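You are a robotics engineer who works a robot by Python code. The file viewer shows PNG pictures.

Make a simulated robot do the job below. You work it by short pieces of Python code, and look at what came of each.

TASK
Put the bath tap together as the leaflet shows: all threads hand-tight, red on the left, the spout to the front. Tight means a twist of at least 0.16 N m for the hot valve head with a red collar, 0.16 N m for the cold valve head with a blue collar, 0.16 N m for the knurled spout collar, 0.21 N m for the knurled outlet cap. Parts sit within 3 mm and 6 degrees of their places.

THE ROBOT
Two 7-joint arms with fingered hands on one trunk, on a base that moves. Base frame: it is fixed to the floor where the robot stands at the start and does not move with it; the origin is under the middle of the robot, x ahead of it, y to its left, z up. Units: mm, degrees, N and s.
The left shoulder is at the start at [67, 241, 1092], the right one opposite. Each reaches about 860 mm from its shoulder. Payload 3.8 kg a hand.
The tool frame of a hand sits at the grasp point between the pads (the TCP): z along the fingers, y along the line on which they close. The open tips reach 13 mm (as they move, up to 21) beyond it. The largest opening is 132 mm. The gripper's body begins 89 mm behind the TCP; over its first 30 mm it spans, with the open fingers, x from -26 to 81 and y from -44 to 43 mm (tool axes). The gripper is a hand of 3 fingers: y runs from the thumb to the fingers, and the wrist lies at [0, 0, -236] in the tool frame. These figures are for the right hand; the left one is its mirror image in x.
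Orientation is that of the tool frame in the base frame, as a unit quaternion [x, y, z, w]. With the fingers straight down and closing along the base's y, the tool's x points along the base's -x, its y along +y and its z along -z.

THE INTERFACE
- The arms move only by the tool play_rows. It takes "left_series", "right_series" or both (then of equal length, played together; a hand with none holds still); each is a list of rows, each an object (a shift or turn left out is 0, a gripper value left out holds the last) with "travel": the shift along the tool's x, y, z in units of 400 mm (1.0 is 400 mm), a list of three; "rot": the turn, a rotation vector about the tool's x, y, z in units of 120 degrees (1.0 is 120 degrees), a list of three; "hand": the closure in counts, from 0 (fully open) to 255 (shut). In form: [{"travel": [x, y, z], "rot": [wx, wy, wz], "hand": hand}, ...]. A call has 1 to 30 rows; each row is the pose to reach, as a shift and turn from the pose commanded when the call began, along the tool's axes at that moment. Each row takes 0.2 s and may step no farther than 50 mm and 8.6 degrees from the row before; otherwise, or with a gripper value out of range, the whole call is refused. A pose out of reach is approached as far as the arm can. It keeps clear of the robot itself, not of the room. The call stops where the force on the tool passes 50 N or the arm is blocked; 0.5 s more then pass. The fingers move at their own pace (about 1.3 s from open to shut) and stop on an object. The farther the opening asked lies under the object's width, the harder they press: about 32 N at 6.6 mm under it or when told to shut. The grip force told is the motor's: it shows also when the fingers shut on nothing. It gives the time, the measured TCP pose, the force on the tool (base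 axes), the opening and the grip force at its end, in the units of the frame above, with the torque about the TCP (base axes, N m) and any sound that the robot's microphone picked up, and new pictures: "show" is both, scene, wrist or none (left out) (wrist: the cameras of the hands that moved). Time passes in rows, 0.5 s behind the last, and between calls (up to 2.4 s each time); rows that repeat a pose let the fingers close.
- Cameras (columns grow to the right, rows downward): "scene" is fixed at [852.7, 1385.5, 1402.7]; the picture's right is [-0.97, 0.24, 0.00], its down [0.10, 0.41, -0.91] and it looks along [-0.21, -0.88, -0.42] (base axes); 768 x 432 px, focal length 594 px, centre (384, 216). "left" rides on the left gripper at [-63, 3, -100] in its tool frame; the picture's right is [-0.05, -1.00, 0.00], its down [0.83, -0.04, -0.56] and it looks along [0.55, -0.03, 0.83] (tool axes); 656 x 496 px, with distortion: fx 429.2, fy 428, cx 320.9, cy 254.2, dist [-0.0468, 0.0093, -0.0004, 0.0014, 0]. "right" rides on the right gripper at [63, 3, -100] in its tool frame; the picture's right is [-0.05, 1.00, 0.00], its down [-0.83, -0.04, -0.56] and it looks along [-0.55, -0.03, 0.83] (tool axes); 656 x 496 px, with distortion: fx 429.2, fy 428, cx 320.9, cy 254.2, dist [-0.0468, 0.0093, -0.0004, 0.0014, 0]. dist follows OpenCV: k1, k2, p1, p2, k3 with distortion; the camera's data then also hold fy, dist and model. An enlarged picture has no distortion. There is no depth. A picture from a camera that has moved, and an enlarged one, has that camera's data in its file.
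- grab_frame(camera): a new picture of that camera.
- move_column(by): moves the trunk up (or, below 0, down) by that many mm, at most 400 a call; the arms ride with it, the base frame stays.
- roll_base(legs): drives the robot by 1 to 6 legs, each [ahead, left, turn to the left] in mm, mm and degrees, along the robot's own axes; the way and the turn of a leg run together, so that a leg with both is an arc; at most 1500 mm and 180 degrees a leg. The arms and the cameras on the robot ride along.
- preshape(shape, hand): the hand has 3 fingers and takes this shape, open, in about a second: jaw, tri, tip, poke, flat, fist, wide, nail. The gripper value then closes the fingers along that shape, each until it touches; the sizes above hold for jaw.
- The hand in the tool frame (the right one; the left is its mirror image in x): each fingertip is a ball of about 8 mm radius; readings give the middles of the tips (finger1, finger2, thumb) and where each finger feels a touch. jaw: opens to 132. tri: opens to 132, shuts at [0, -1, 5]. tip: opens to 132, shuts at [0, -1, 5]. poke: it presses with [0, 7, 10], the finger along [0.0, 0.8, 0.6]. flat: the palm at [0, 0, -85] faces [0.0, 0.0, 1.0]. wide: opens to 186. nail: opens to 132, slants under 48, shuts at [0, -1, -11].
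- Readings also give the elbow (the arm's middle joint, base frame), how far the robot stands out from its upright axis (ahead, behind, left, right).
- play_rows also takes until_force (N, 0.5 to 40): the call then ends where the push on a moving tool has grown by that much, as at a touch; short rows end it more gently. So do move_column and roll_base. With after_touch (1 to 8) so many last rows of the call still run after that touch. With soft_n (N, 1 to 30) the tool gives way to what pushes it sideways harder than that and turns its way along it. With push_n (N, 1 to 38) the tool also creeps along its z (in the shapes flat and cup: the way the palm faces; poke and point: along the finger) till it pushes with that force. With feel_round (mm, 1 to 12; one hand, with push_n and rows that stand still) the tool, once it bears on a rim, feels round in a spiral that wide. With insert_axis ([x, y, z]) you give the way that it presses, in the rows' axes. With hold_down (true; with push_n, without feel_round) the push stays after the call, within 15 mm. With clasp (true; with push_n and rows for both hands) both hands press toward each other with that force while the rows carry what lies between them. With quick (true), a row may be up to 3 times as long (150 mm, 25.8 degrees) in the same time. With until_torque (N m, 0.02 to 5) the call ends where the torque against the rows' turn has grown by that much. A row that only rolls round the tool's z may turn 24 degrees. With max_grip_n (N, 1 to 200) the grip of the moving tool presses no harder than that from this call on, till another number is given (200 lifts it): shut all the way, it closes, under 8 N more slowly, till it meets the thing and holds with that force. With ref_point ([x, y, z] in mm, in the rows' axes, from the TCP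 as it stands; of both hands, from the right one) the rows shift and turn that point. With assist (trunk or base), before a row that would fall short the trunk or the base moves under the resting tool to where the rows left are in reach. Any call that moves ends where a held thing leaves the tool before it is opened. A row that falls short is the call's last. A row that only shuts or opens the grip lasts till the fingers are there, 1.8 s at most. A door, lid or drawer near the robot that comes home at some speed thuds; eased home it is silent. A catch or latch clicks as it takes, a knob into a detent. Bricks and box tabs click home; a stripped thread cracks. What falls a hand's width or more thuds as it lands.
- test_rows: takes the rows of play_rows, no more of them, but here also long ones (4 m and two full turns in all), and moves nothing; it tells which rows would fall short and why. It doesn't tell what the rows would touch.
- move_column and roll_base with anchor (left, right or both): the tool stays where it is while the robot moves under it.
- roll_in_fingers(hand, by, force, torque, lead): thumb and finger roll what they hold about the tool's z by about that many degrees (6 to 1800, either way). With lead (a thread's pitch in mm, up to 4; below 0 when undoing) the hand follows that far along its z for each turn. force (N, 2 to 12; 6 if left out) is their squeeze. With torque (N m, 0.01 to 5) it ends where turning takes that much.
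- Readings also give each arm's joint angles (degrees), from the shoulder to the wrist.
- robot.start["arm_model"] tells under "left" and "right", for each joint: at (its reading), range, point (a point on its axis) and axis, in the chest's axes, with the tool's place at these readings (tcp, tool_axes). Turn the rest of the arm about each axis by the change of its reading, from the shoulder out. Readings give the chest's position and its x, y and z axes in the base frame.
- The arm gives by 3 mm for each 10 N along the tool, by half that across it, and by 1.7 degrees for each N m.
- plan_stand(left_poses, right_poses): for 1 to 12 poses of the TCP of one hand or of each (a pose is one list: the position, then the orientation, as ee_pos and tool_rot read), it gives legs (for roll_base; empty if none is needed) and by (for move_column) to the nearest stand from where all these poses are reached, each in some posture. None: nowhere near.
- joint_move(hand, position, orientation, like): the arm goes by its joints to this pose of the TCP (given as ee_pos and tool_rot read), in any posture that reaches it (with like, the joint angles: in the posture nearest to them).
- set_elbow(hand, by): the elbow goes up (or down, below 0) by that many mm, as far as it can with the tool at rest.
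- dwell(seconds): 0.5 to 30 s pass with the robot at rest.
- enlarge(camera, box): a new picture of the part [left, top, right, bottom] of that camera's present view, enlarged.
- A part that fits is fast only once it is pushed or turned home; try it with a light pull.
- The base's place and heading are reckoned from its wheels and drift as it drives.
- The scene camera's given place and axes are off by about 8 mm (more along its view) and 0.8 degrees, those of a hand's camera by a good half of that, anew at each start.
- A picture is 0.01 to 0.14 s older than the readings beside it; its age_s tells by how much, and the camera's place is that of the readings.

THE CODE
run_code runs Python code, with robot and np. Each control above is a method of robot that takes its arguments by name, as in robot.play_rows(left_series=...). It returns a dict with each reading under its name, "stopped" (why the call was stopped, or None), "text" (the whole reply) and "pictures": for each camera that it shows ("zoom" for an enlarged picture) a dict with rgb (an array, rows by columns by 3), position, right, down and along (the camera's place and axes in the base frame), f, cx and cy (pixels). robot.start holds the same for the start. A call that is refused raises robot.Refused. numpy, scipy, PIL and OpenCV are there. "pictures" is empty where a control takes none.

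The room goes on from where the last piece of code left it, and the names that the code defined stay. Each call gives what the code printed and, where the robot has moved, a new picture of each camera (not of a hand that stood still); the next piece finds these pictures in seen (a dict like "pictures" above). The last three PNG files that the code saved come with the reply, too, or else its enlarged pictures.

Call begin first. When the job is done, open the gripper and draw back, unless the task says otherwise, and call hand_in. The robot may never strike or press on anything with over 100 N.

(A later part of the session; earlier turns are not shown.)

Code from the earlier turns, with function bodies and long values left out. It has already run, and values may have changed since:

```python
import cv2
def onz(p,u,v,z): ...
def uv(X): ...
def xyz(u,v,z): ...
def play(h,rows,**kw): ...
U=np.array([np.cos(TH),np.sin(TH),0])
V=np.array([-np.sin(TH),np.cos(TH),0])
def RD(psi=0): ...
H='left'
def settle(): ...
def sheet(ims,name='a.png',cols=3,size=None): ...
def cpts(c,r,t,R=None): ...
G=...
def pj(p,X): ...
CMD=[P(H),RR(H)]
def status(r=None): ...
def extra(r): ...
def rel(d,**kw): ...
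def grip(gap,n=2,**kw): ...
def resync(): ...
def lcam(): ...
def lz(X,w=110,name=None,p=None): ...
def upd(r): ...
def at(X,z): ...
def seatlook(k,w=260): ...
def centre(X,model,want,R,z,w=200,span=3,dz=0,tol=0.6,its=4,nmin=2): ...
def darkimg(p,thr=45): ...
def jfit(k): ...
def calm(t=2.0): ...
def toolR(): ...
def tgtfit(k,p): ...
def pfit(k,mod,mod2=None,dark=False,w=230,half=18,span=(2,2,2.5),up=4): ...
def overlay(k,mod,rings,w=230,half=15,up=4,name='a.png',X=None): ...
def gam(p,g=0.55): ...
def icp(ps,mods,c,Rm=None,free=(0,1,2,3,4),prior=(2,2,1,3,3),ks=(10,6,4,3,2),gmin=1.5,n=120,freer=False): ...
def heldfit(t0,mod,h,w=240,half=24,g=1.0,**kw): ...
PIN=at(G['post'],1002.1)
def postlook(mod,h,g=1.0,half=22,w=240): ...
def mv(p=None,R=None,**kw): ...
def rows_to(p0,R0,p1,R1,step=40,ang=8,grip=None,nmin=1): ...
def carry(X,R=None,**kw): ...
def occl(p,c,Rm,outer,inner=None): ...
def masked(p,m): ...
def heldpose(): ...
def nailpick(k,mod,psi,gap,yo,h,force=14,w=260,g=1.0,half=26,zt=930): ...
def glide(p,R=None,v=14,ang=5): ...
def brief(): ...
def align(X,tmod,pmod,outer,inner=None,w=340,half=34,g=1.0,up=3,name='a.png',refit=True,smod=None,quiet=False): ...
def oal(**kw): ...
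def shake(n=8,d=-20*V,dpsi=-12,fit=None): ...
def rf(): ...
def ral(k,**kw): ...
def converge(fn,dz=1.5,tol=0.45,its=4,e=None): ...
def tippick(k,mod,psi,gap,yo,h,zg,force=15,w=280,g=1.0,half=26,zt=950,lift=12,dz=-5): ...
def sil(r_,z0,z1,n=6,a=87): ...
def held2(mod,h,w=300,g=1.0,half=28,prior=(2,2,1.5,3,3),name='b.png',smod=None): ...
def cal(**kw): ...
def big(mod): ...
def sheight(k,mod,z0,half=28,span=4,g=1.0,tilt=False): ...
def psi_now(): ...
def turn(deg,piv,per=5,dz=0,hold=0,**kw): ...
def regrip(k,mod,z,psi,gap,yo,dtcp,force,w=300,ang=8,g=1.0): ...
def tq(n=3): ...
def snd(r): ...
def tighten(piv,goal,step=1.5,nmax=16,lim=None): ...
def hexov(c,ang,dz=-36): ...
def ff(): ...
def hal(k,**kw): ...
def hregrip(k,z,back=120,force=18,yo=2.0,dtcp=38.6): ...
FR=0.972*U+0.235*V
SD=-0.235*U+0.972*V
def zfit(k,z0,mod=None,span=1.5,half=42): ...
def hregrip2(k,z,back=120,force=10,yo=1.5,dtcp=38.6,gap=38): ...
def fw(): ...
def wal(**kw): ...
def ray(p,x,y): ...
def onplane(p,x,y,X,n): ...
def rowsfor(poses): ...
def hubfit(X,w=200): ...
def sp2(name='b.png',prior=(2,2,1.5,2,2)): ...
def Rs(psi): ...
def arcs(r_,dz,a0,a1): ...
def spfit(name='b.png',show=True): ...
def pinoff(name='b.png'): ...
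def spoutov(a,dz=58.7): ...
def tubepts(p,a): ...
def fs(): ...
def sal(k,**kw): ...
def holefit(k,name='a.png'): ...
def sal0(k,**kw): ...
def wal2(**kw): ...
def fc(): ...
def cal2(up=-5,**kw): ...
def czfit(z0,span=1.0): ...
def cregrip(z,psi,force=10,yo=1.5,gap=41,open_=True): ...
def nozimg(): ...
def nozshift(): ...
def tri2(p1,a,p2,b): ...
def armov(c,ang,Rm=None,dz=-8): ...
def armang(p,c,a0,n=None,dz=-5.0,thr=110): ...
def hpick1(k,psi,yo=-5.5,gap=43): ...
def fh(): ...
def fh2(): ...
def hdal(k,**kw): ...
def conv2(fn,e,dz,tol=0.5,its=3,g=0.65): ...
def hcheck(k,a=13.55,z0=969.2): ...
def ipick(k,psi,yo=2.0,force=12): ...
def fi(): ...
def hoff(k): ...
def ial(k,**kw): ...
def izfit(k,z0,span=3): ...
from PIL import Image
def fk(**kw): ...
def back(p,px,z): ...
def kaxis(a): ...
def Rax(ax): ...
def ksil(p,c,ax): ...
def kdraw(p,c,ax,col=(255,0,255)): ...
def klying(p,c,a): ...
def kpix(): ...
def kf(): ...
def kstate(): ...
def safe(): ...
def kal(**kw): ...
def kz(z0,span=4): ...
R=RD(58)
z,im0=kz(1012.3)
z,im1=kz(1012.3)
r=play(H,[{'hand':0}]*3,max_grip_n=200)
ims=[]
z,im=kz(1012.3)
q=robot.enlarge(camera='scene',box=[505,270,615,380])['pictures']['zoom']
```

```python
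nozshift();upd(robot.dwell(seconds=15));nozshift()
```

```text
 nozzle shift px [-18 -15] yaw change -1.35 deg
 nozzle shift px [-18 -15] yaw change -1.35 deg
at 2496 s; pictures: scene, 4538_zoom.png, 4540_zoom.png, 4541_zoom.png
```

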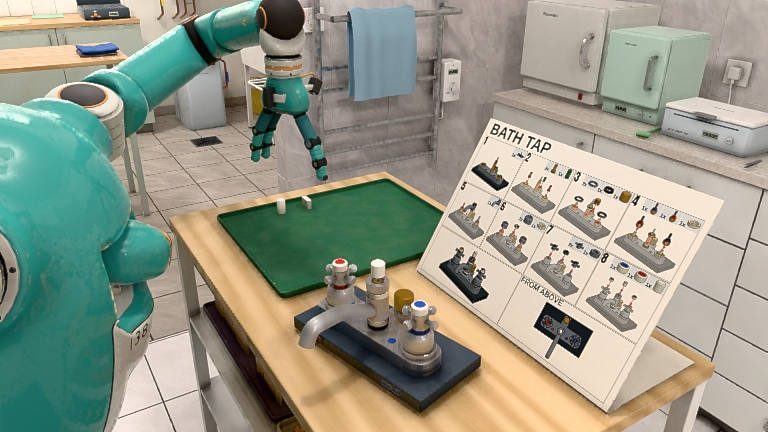

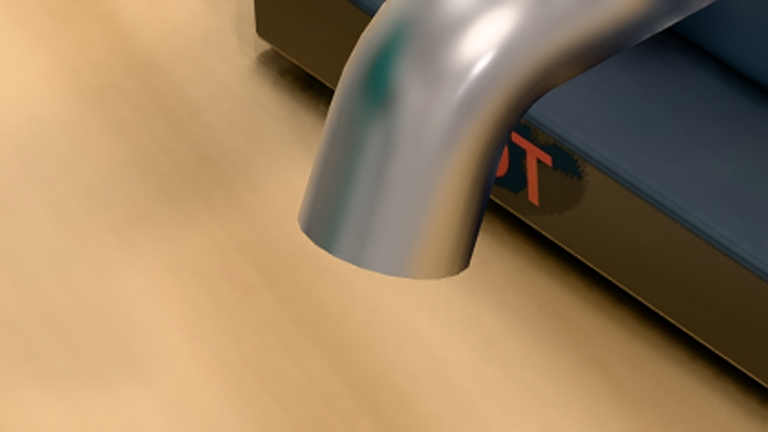

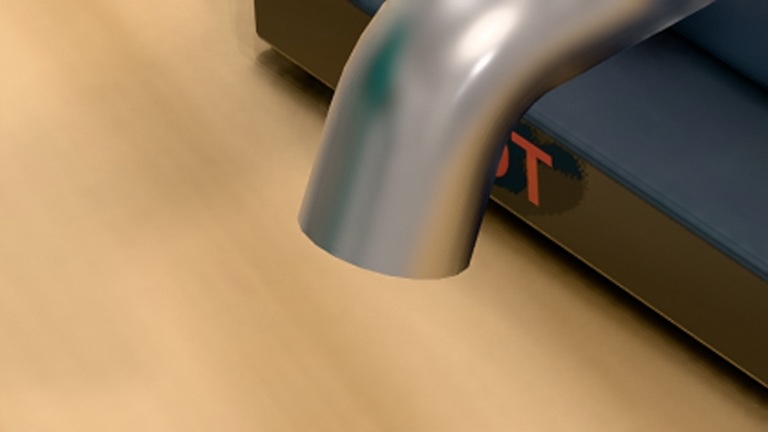

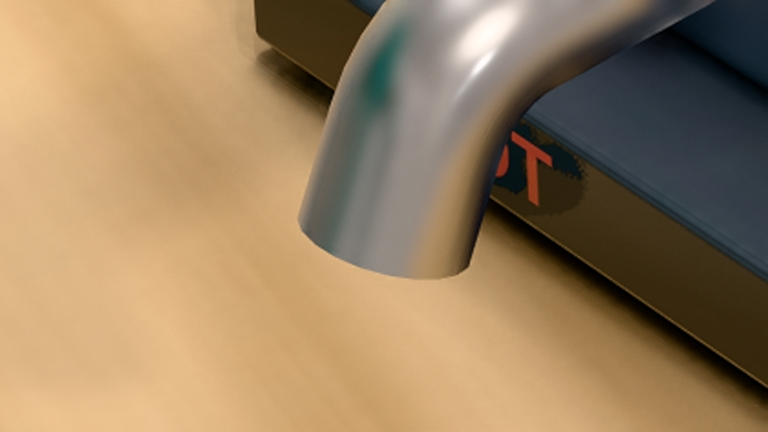

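```python
R=RD(13.55);grip(44,2)
SP=at(G['post']+88*FR,0)
glide(xyz(450,480,1045),R,v=25);glide(at(SP,1040),R,v=20);glide(at(SP,1000),R,v=12);calm(2);print(status())
p=lz(at(G['post']+60*FR,961.5),460)
im=p['rgb'].copy()
for a,col in [(13.55,(255,0,255)),(12.2,(0,255,255))]:
    d=np.cos(np.radians(a))*U+np.sin(np.radians(a))*V
    for s in np.arange(30,112,6):
        X=at(G['post'],961.5)+d*s;w=np.cross(d,X-np.array(p['position']));w/=np.linalg.norm(w)
        for q in pj(p,np.array([X+10*w,X-10*w])): cv2.circle(im,(int(q[0]*8),int(q[1]*8)),8,col,-1,cv2.LINE_AA,3)
for X,r_ in [(at(PIN,1012.3),7.5),(at(PIN,983),16.15)]:
    for q in pj(p,cpts(X,r_,np.linspace(0,6.28,50))): cv2.circle(im,(int(q[0]*8),int(q[1]*8)),6,(255,0,255),-1,cv2.LINE_AA,3)
Image.fromarray(cv2.resize(im,None,fx=1.7,fy=1.7,interpolation=cv2.INTER_CUBIC)).save('a.png')
```

```text
tcp [ 466.54  643.25 1000.  ] F [-0.9  0.1  0.5] T [-0.01  0.    0.01] gap 44.4 grip 0.0
at 2508 s; pictures: scene, left, a.png
```

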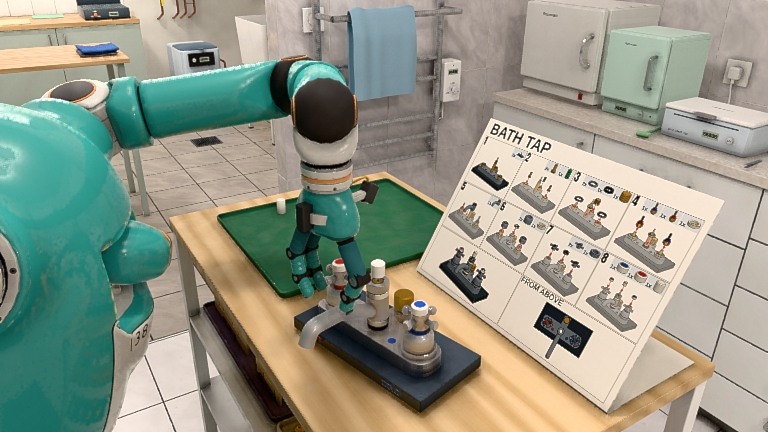

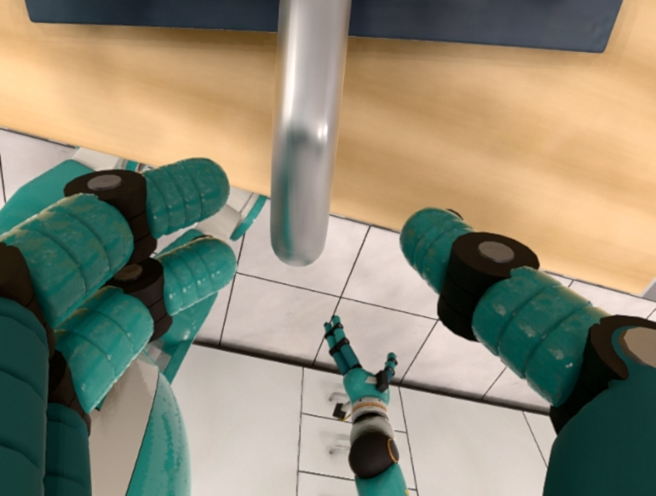

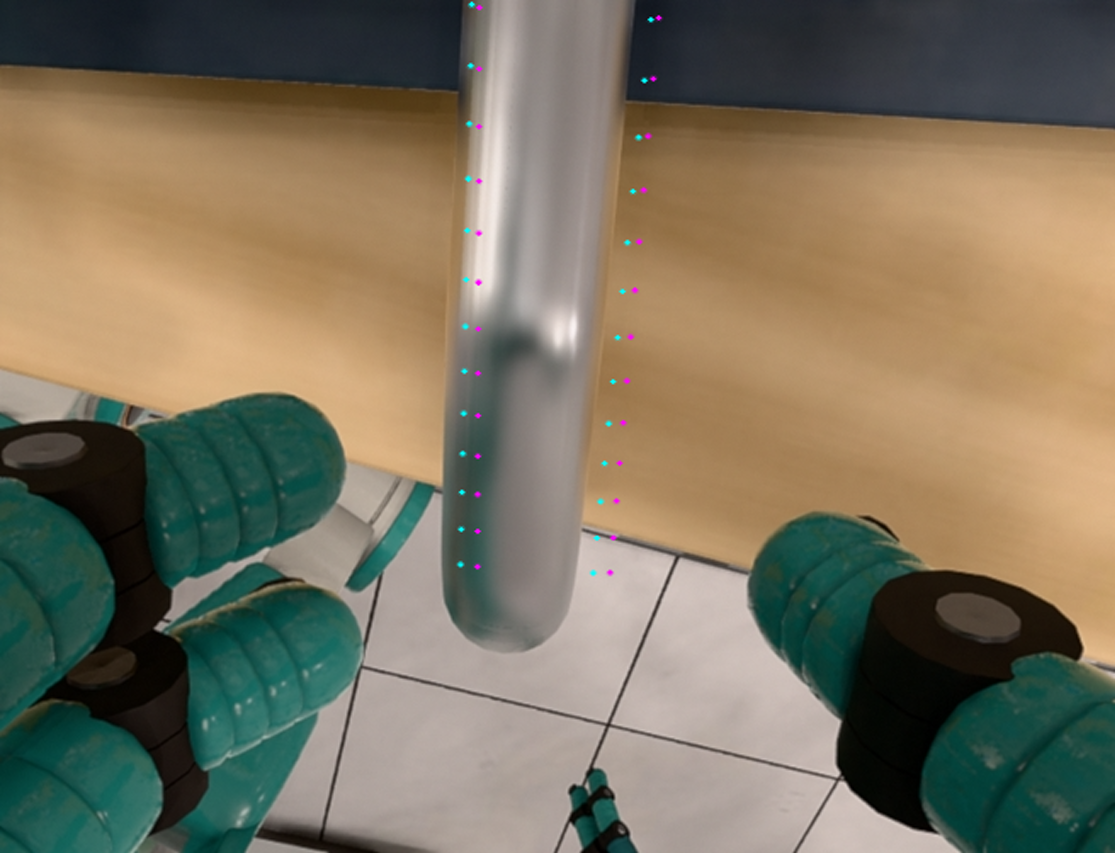

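```python
def tubeang(show=False):
    p=lz(at(G['post']+60*FR,961.5),620);im=cv2.GaussianBlur(p['rgb'].astype(np.float32),(0,0),1.0)
    def edge(X0,n,rng):
        ss=np.arange(-rng,rng,0.05);q=pj(p,X0+ss[:,None]*n).astype(np.float32)
        if q.min()<1 or q[:,0].max()>im.shape[1]-2 or q[:,1].max()>im.shape[0]-2: return None
        v=cv2.remap(im,q[None,:,0],q[None,:,1],cv2.INTER_LINEAR)[0];g=np.linalg.norm(v[8:]-v[:-8],axis=1);return ss[4+np.argmax(g)]
    S=[];C=[]
    for s in np.arange(40,104,3.):
        X=at(G['post'],961.5)+FR*s-3*SD;a=edge(X-10*SD,SD,4.5);b=edge(X+10*SD,SD,4.5)
        if a is not None and b is not None and abs(b-a)<0.9: S.append(s);C.append((a+b)/2-3)
    k=np.polyfit(S,C,1)
    B=[];T=[]
    for t in np.r_[np.arange(-120,-35,5.),np.arange(35,120,5.)]:
        e=edge(at(G['post'],860)+t*SD+FR*BE,FR,4)
        if e is not None: B.append(e);T.append(t)
    kb=np.polyfit(T,B,1)
    print('n',len(S),'tube slope %.2f deg, at post %.2f, at 88 %.2f'%(np.degrees(k[0]),k[1],np.polyval(k,88)),'| board',len(T),'%.2f deg'%-np.degrees(kb[0]),'res %.2f'%np.std(np.polyval(kb,T)-B))
    return np.polyval(k,88)
e1=onz(p,50/1.7,67/1.7,860);e2=onz(p,1050/1.7,124/1.7,860);BE=((e1+e2)/2-G['post'])@FR;print(BE,uv(e1),uv(e2),np.degrees(np.arctan2((e2-e1)@FR,(e2-e1)@SD)))
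off=tubeang()
pl=lcam();print('board corners along SD',[(onz(pl,*q,860)-G['post'])@SD for q in [(30,20),(603,52)]])
```

```text
55.160188409435094 [458.45 533.28 860.  ] [410.46 733.22 860.  ] 0.09676124408326656
n 6 tube slope -2.77 deg, at post -0.33, at 88 -4.59 | board 34 -0.13 deg res 0.13
board corners along SD [np.float64(-140.3254825082994), np.float64(139.3743367369935)]
at 2508 s; pictures: 4555_zoom.png
```

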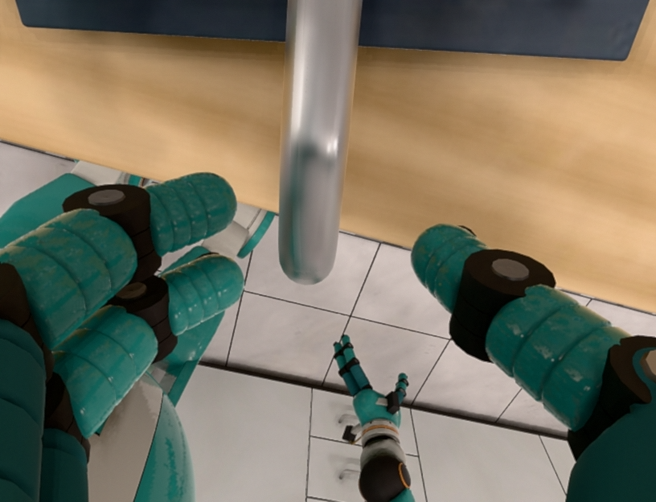

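```python
SP=at(G['post']+85*FR-0.4*SD,0)
glide(at(SP,978),R,v=8);r=mv(at(SP,965.5),R,step=2,until_force=3);print(status());assert not r['stopped'];settle()
grip(26,2);brief()
r=play(H,[{'hand':255}]*3,max_grip_n=3);print(status());brief()
off=tubeang();nozshift()
```

```text
tcp [463.55 640.23 965.7 ] F [0.3 0.2 0.8] T [ 0.   -0.01  0.01] gap 44.4 grip 0.0 
t 2513 gap 23.9 grip 0.1 [[-12.4, 19.9, 6.0], [12.2, 21.3, 5.9], [-0.6, -21.7, 4.5]] None
tcp [463.61 640.11 965.7 ] F [-0.1 -1.2  0.5] T [-0.02 -0.02  0.01] gap 14.9 grip 3.6 
t 2514 gap 14.9 grip 3.6 [[-12.3, 16.2, 6.0], [12.7, 17.3, 5.9], [0.1, -17.8, 3.7]] [[-10.3, 10.3, 5.4], [12.3, 9.6, 6.4], [0.1, -10.6, 5.6]]
n 4 tube slope 3.68 deg, at post -6.95, at 88 -1.29 | board 34 -0.04 deg res 0.10
 nozzle shift px [-1 -1] yaw change -0.08 deg
at 2514 s; pictures: scene, left, 4565_zoom.png, 4566_zoom.png, 4567_zoom.png
```

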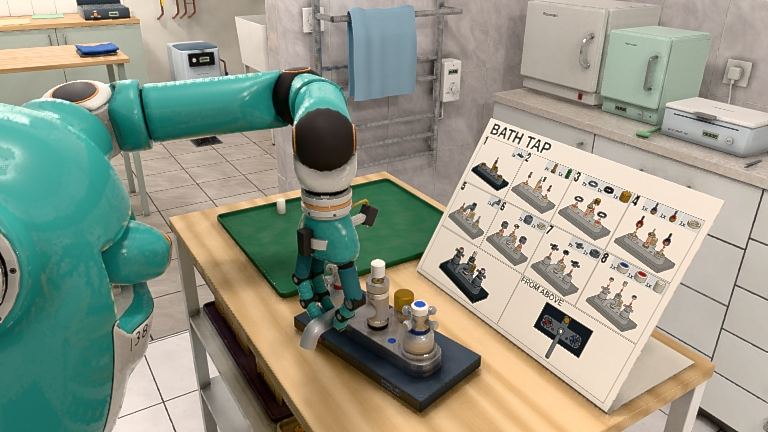

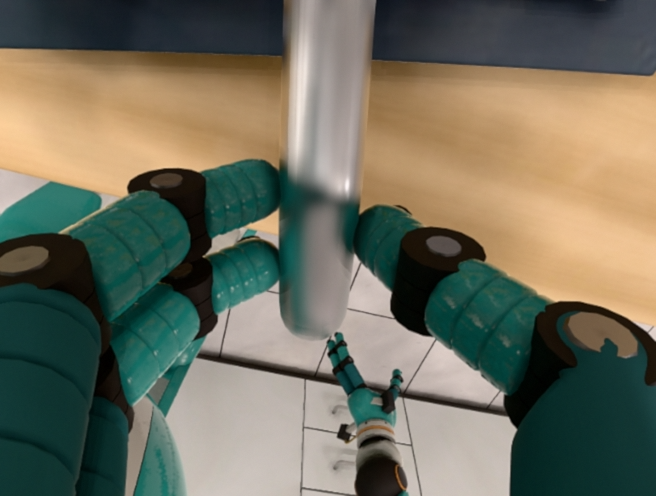

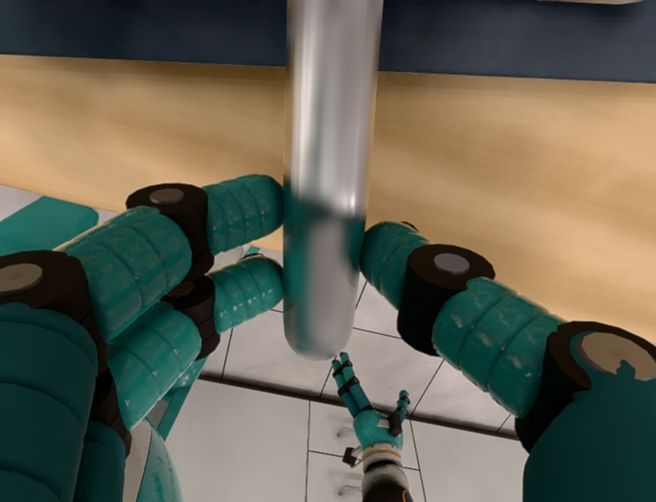

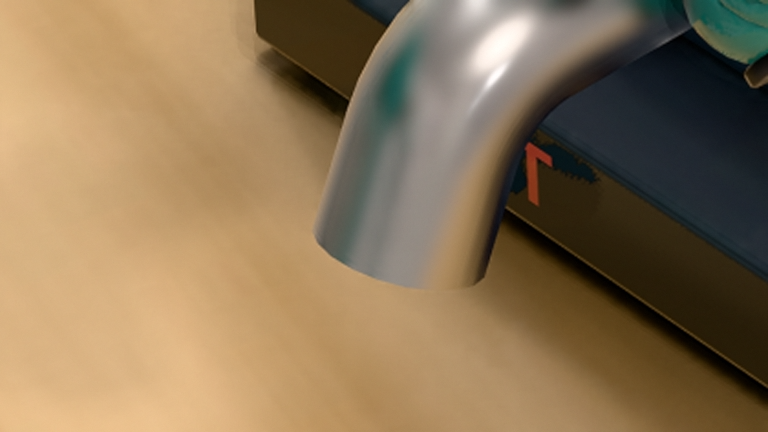

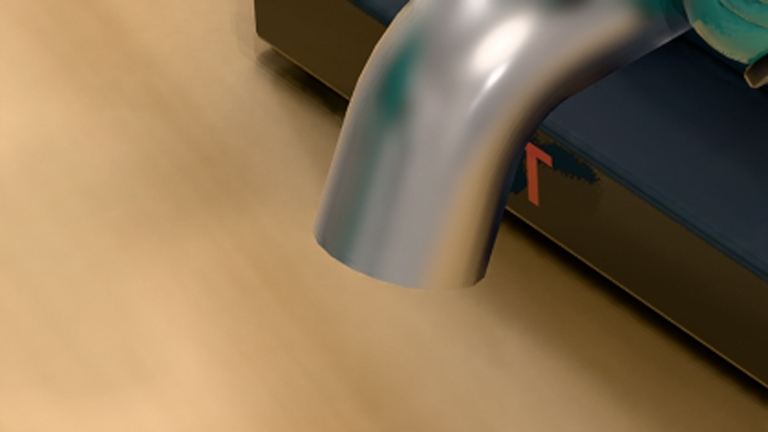

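```python
rel(1.0*SD);settle();nozshift()
grip(44,3);calm(1);nozshift()
glide(at(CMD[0],1000),v=8);calm(1.5)
p=lz(at(G['post']+60*FR,961.5),460);im=p['rgb'].copy()
for s in np.arange(30,112,6):
    X=at(G['post'],961.5)+FR*s;w=np.cross(FR,X-np.array(p['position']));w/=np.linalg.norm(w)
    for q in pj(p,np.array([X+10*w,X-10*w])): cv2.circle(im,(int(q[0]*8),int(q[1]*8)),8,(255,0,255),-1,cv2.LINE_AA,3)
Image.fromarray(cv2.resize(im,None,fx=1.5,fy=1.5,interpolation=cv2.INTER_CUBIC)).save('a.png')
tubeang();nozshift();print(status())
```

```text
nozzle shift px [10  6] yaw change 0.67 deg
 nozzle shift px [-5 -4] yaw change -0.37 deg
n 5 tube slope -1.79 deg, at post 0.47, at 88 -2.28 | board 34 -0.14 deg res 0.13
 nozzle shift px [-5 -4] yaw change -0.37 deg
tcp [ 461.8   641.96 1000.5 ] F [0.8 0.2 0.1] T [-0.03  0.    0.01] gap 44.6 grip 0.1
at 2521 s; pictures: scene, left, a.png
```

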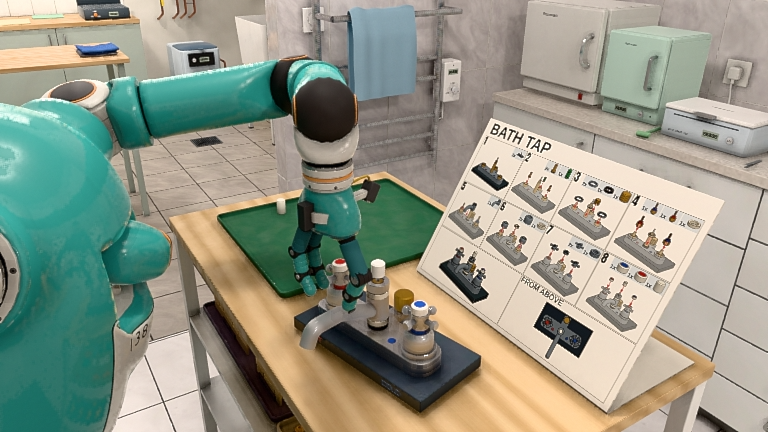

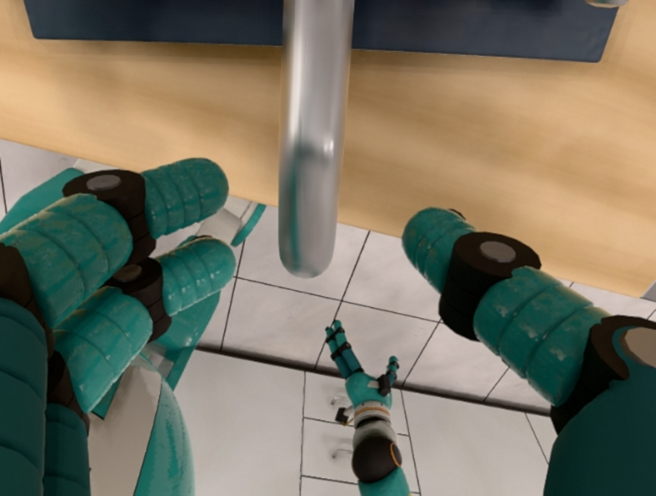

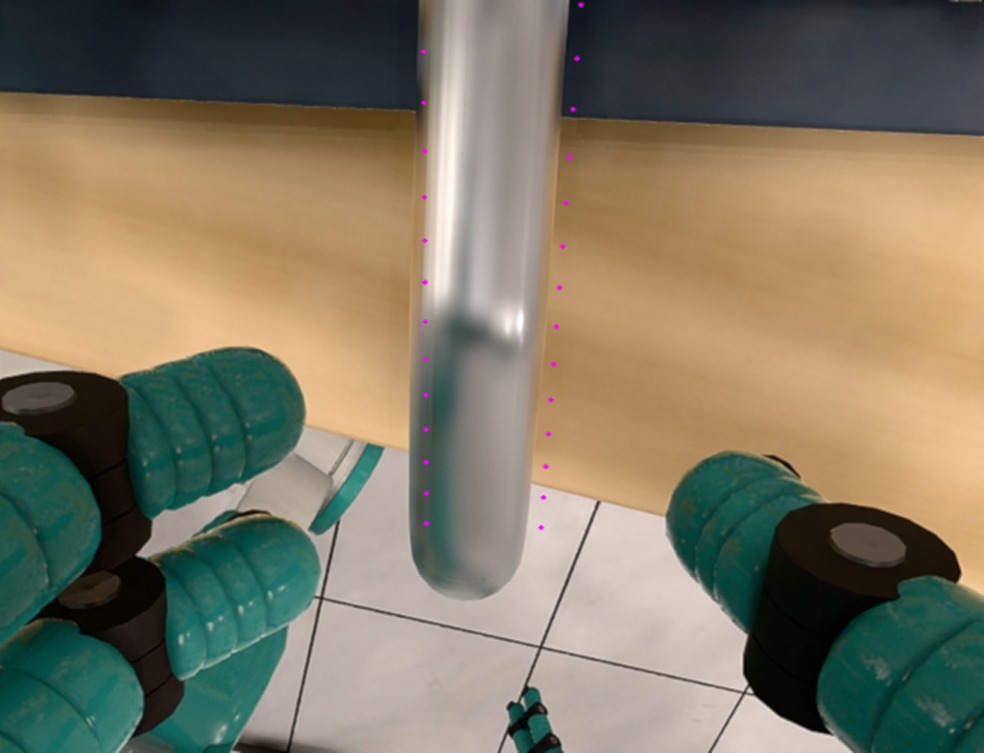

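```python
SP=at(G['post']+85*FR,0)
glide(at(SP,978),R,v=8);r=mv(at(SP,965.5),R,step=2,until_force=3);assert not r['stopped'];settle()
r=mv(at(SP+8*SD,965.5),R,step=1.2);settle();y=nozshift()
for i in range(9):
    if y>0.55: break
    rel(0.7*SD,step=0.3);settle();y=nozshift()
print(status())
mv(at(SP+2*SD,965.5),R,step=1.5);settle();nozshift()
glide(at(SP+2*SD,985),v=8);glide(at(SP,1000),v=8);calm(1.5)
p=lz(at(G['post']+60*FR,961.5),460);im=p['rgb'].copy()
for s in np.arange(30,112,6):
    X=at(G['post'],961.5)+FR*s;w=np.cross(FR,X-np.array(p['position']));w/=np.linalg.norm(w)
    for q in pj(p,np.array([X+10*w,X-10*w])): cv2.circle(im,(int(q[0]*8),int(q[1]*8)),8,(255,0,255),-1,cv2.LINE_AA,3)
Image.fromarray(cv2.resize(im,None,fx=1.5,fy=1.5,interpolation=cv2.INTER_CUBIC)).save('a.png')
tubeang();nozshift();print(status())
```

```text
nozzle shift px [-5 -4] yaw change -0.37 deg
 nozzle shift px [-5 -4] yaw change -0.37 deg
 nozzle shift px [-5 -4] yaw change -0.37 deg
 nozzle shift px [-1 -2] yaw change -0.11 deg
 nozzle shift px [7 4] yaw change 0.47 deg
 nozzle shift px [7 4] yaw change 0.47 deg
 nozzle shift px [12  8] yaw change 0.84 deg
tcp [461.01 654.32 964.3 ] F [-0.4  0.5  0.4] T [-0.04 -0.02 -0.01] gap 45.1 grip 0.0 
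 nozzle shift px [2 0] yaw change 0.10 deg
n 6 tube slope -1.10 deg, at post -0.44, at 88 -2.12 | board 34 -0.01 deg res 0.10
 nozzle shift px [2 0] yaw change 0.10 deg
tcp [463.33 640.2  999.5 ] F [-0.2  1.1 -0.1] T [-0.02  0.    0.01] gap 45.1 grip 0.0
at 2541 s; pictures: scene, a.png
```

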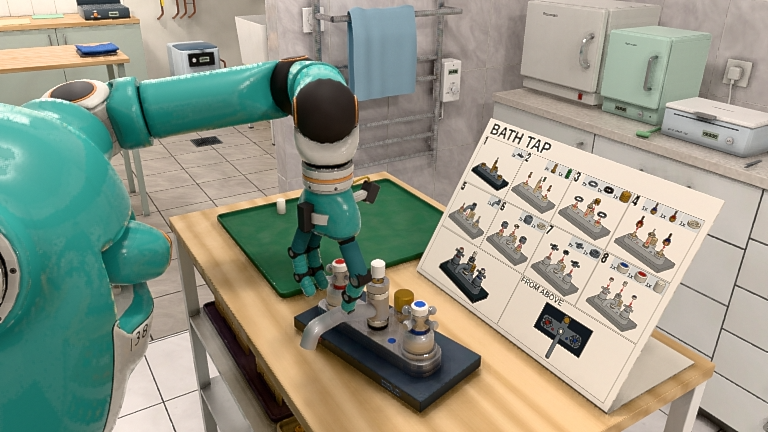

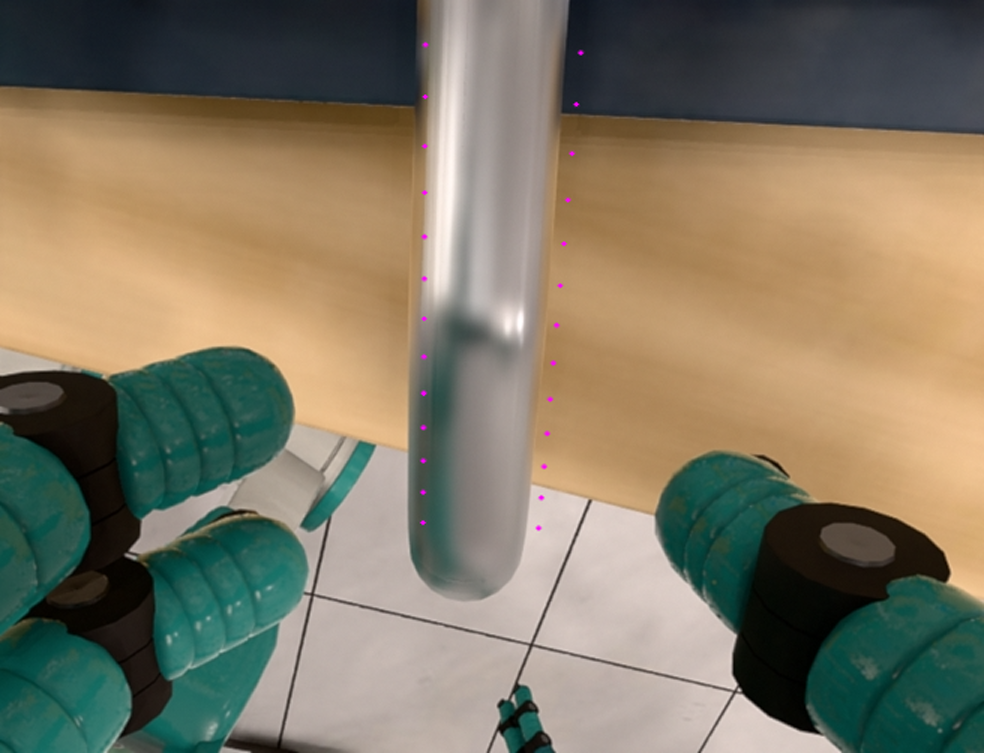

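```python
glide(at(CMD[0],1050),v=12)
glide(xyz(470,480,1060),v=22);glide(xyz(450,320,1070),v=25)
r=play(H,[{'hand':0}]*3,max_grip_n=200);upd(robot.dwell(seconds=5));print(status())
ims=[]
for k in ['hot','cold']:
    z,im=izfit(k,981.3);c,im2=hcheck(k);ims.append(im2)
z,im=kz(1012.3);ims.append(im)
czfit(983);nozshift()
sheet(ims,'c.png',3,size=(500,500))
q=robot.enlarge(camera='scene',box=[270,240,490,400])['pictures']['zoom'];Image.fromarray(q['rgb']).save('b.png')
```

```text
tcp [ 449.59  318.9  1069.7 ] F [ 1.1 -0.2  0.6] T [ 0.   -0.01  0.02] gap 130.2 grip 0.0 
 button top z 981.09 rms 0.87 found 0.76
 handle top z 969.20 rms 0.50 found 0.84
 button top z 981.34 rms 0.87 found 0.78
 handle top z 969.29 rms 0.76 found 0.72
 knob top z 1012.36 foot 992.36 rms 0.70 found 0.99
 collar top z 983.02 rms 0.61 found 0.76
 nozzle shift px [2 0] yaw change 0.10 deg
at 2555 s; pictures: scene, left, c.png, b.png
```

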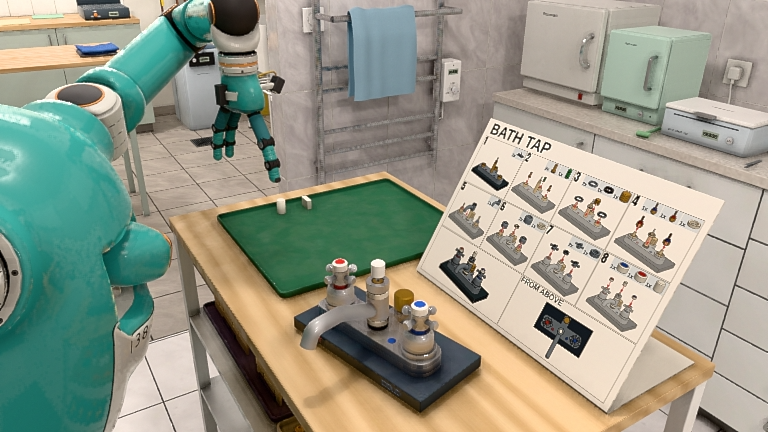

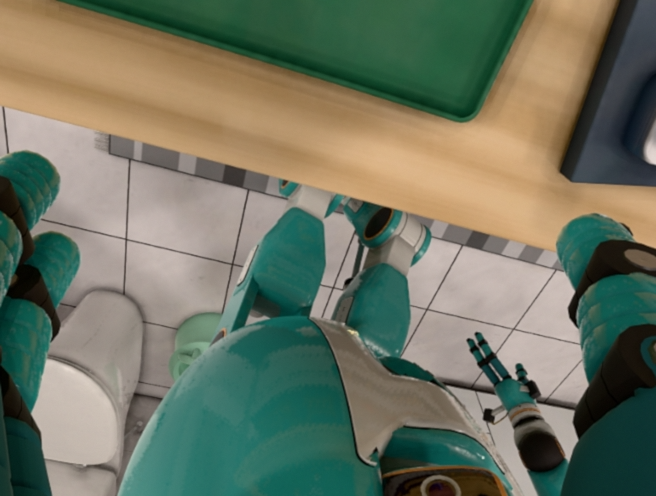

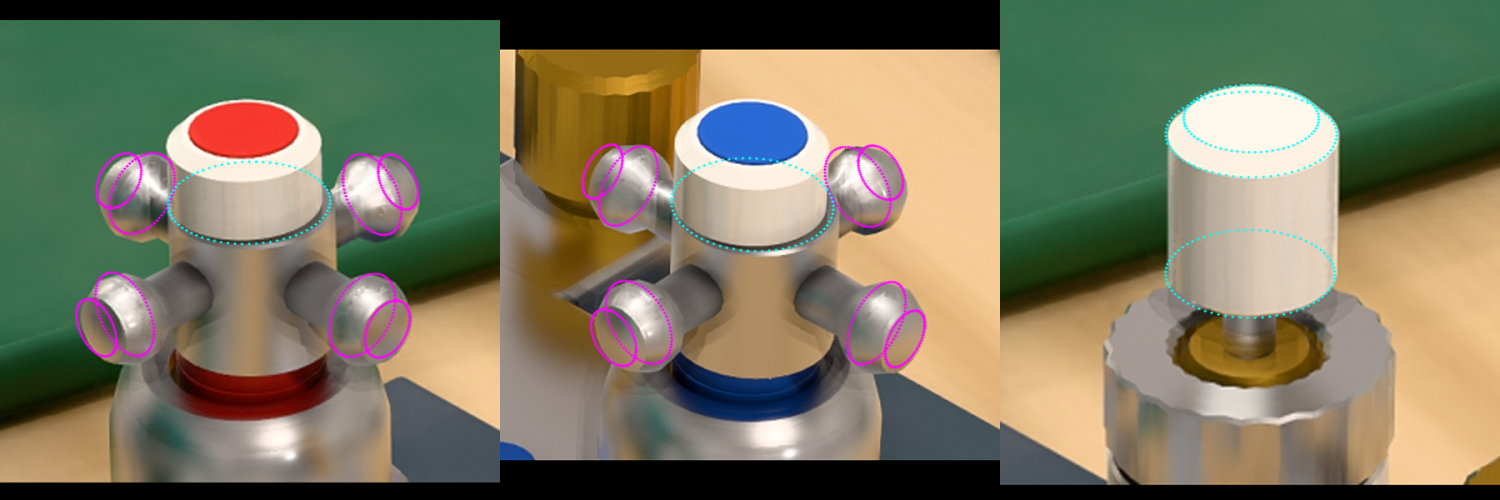

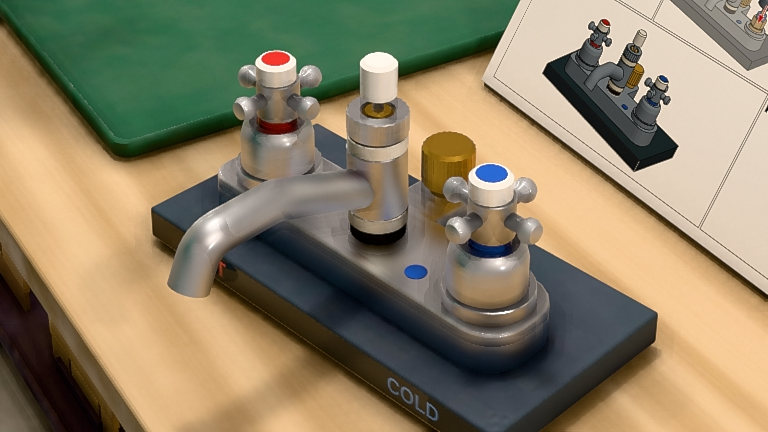

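Request:
hand_in()

```text
Handed in.
```

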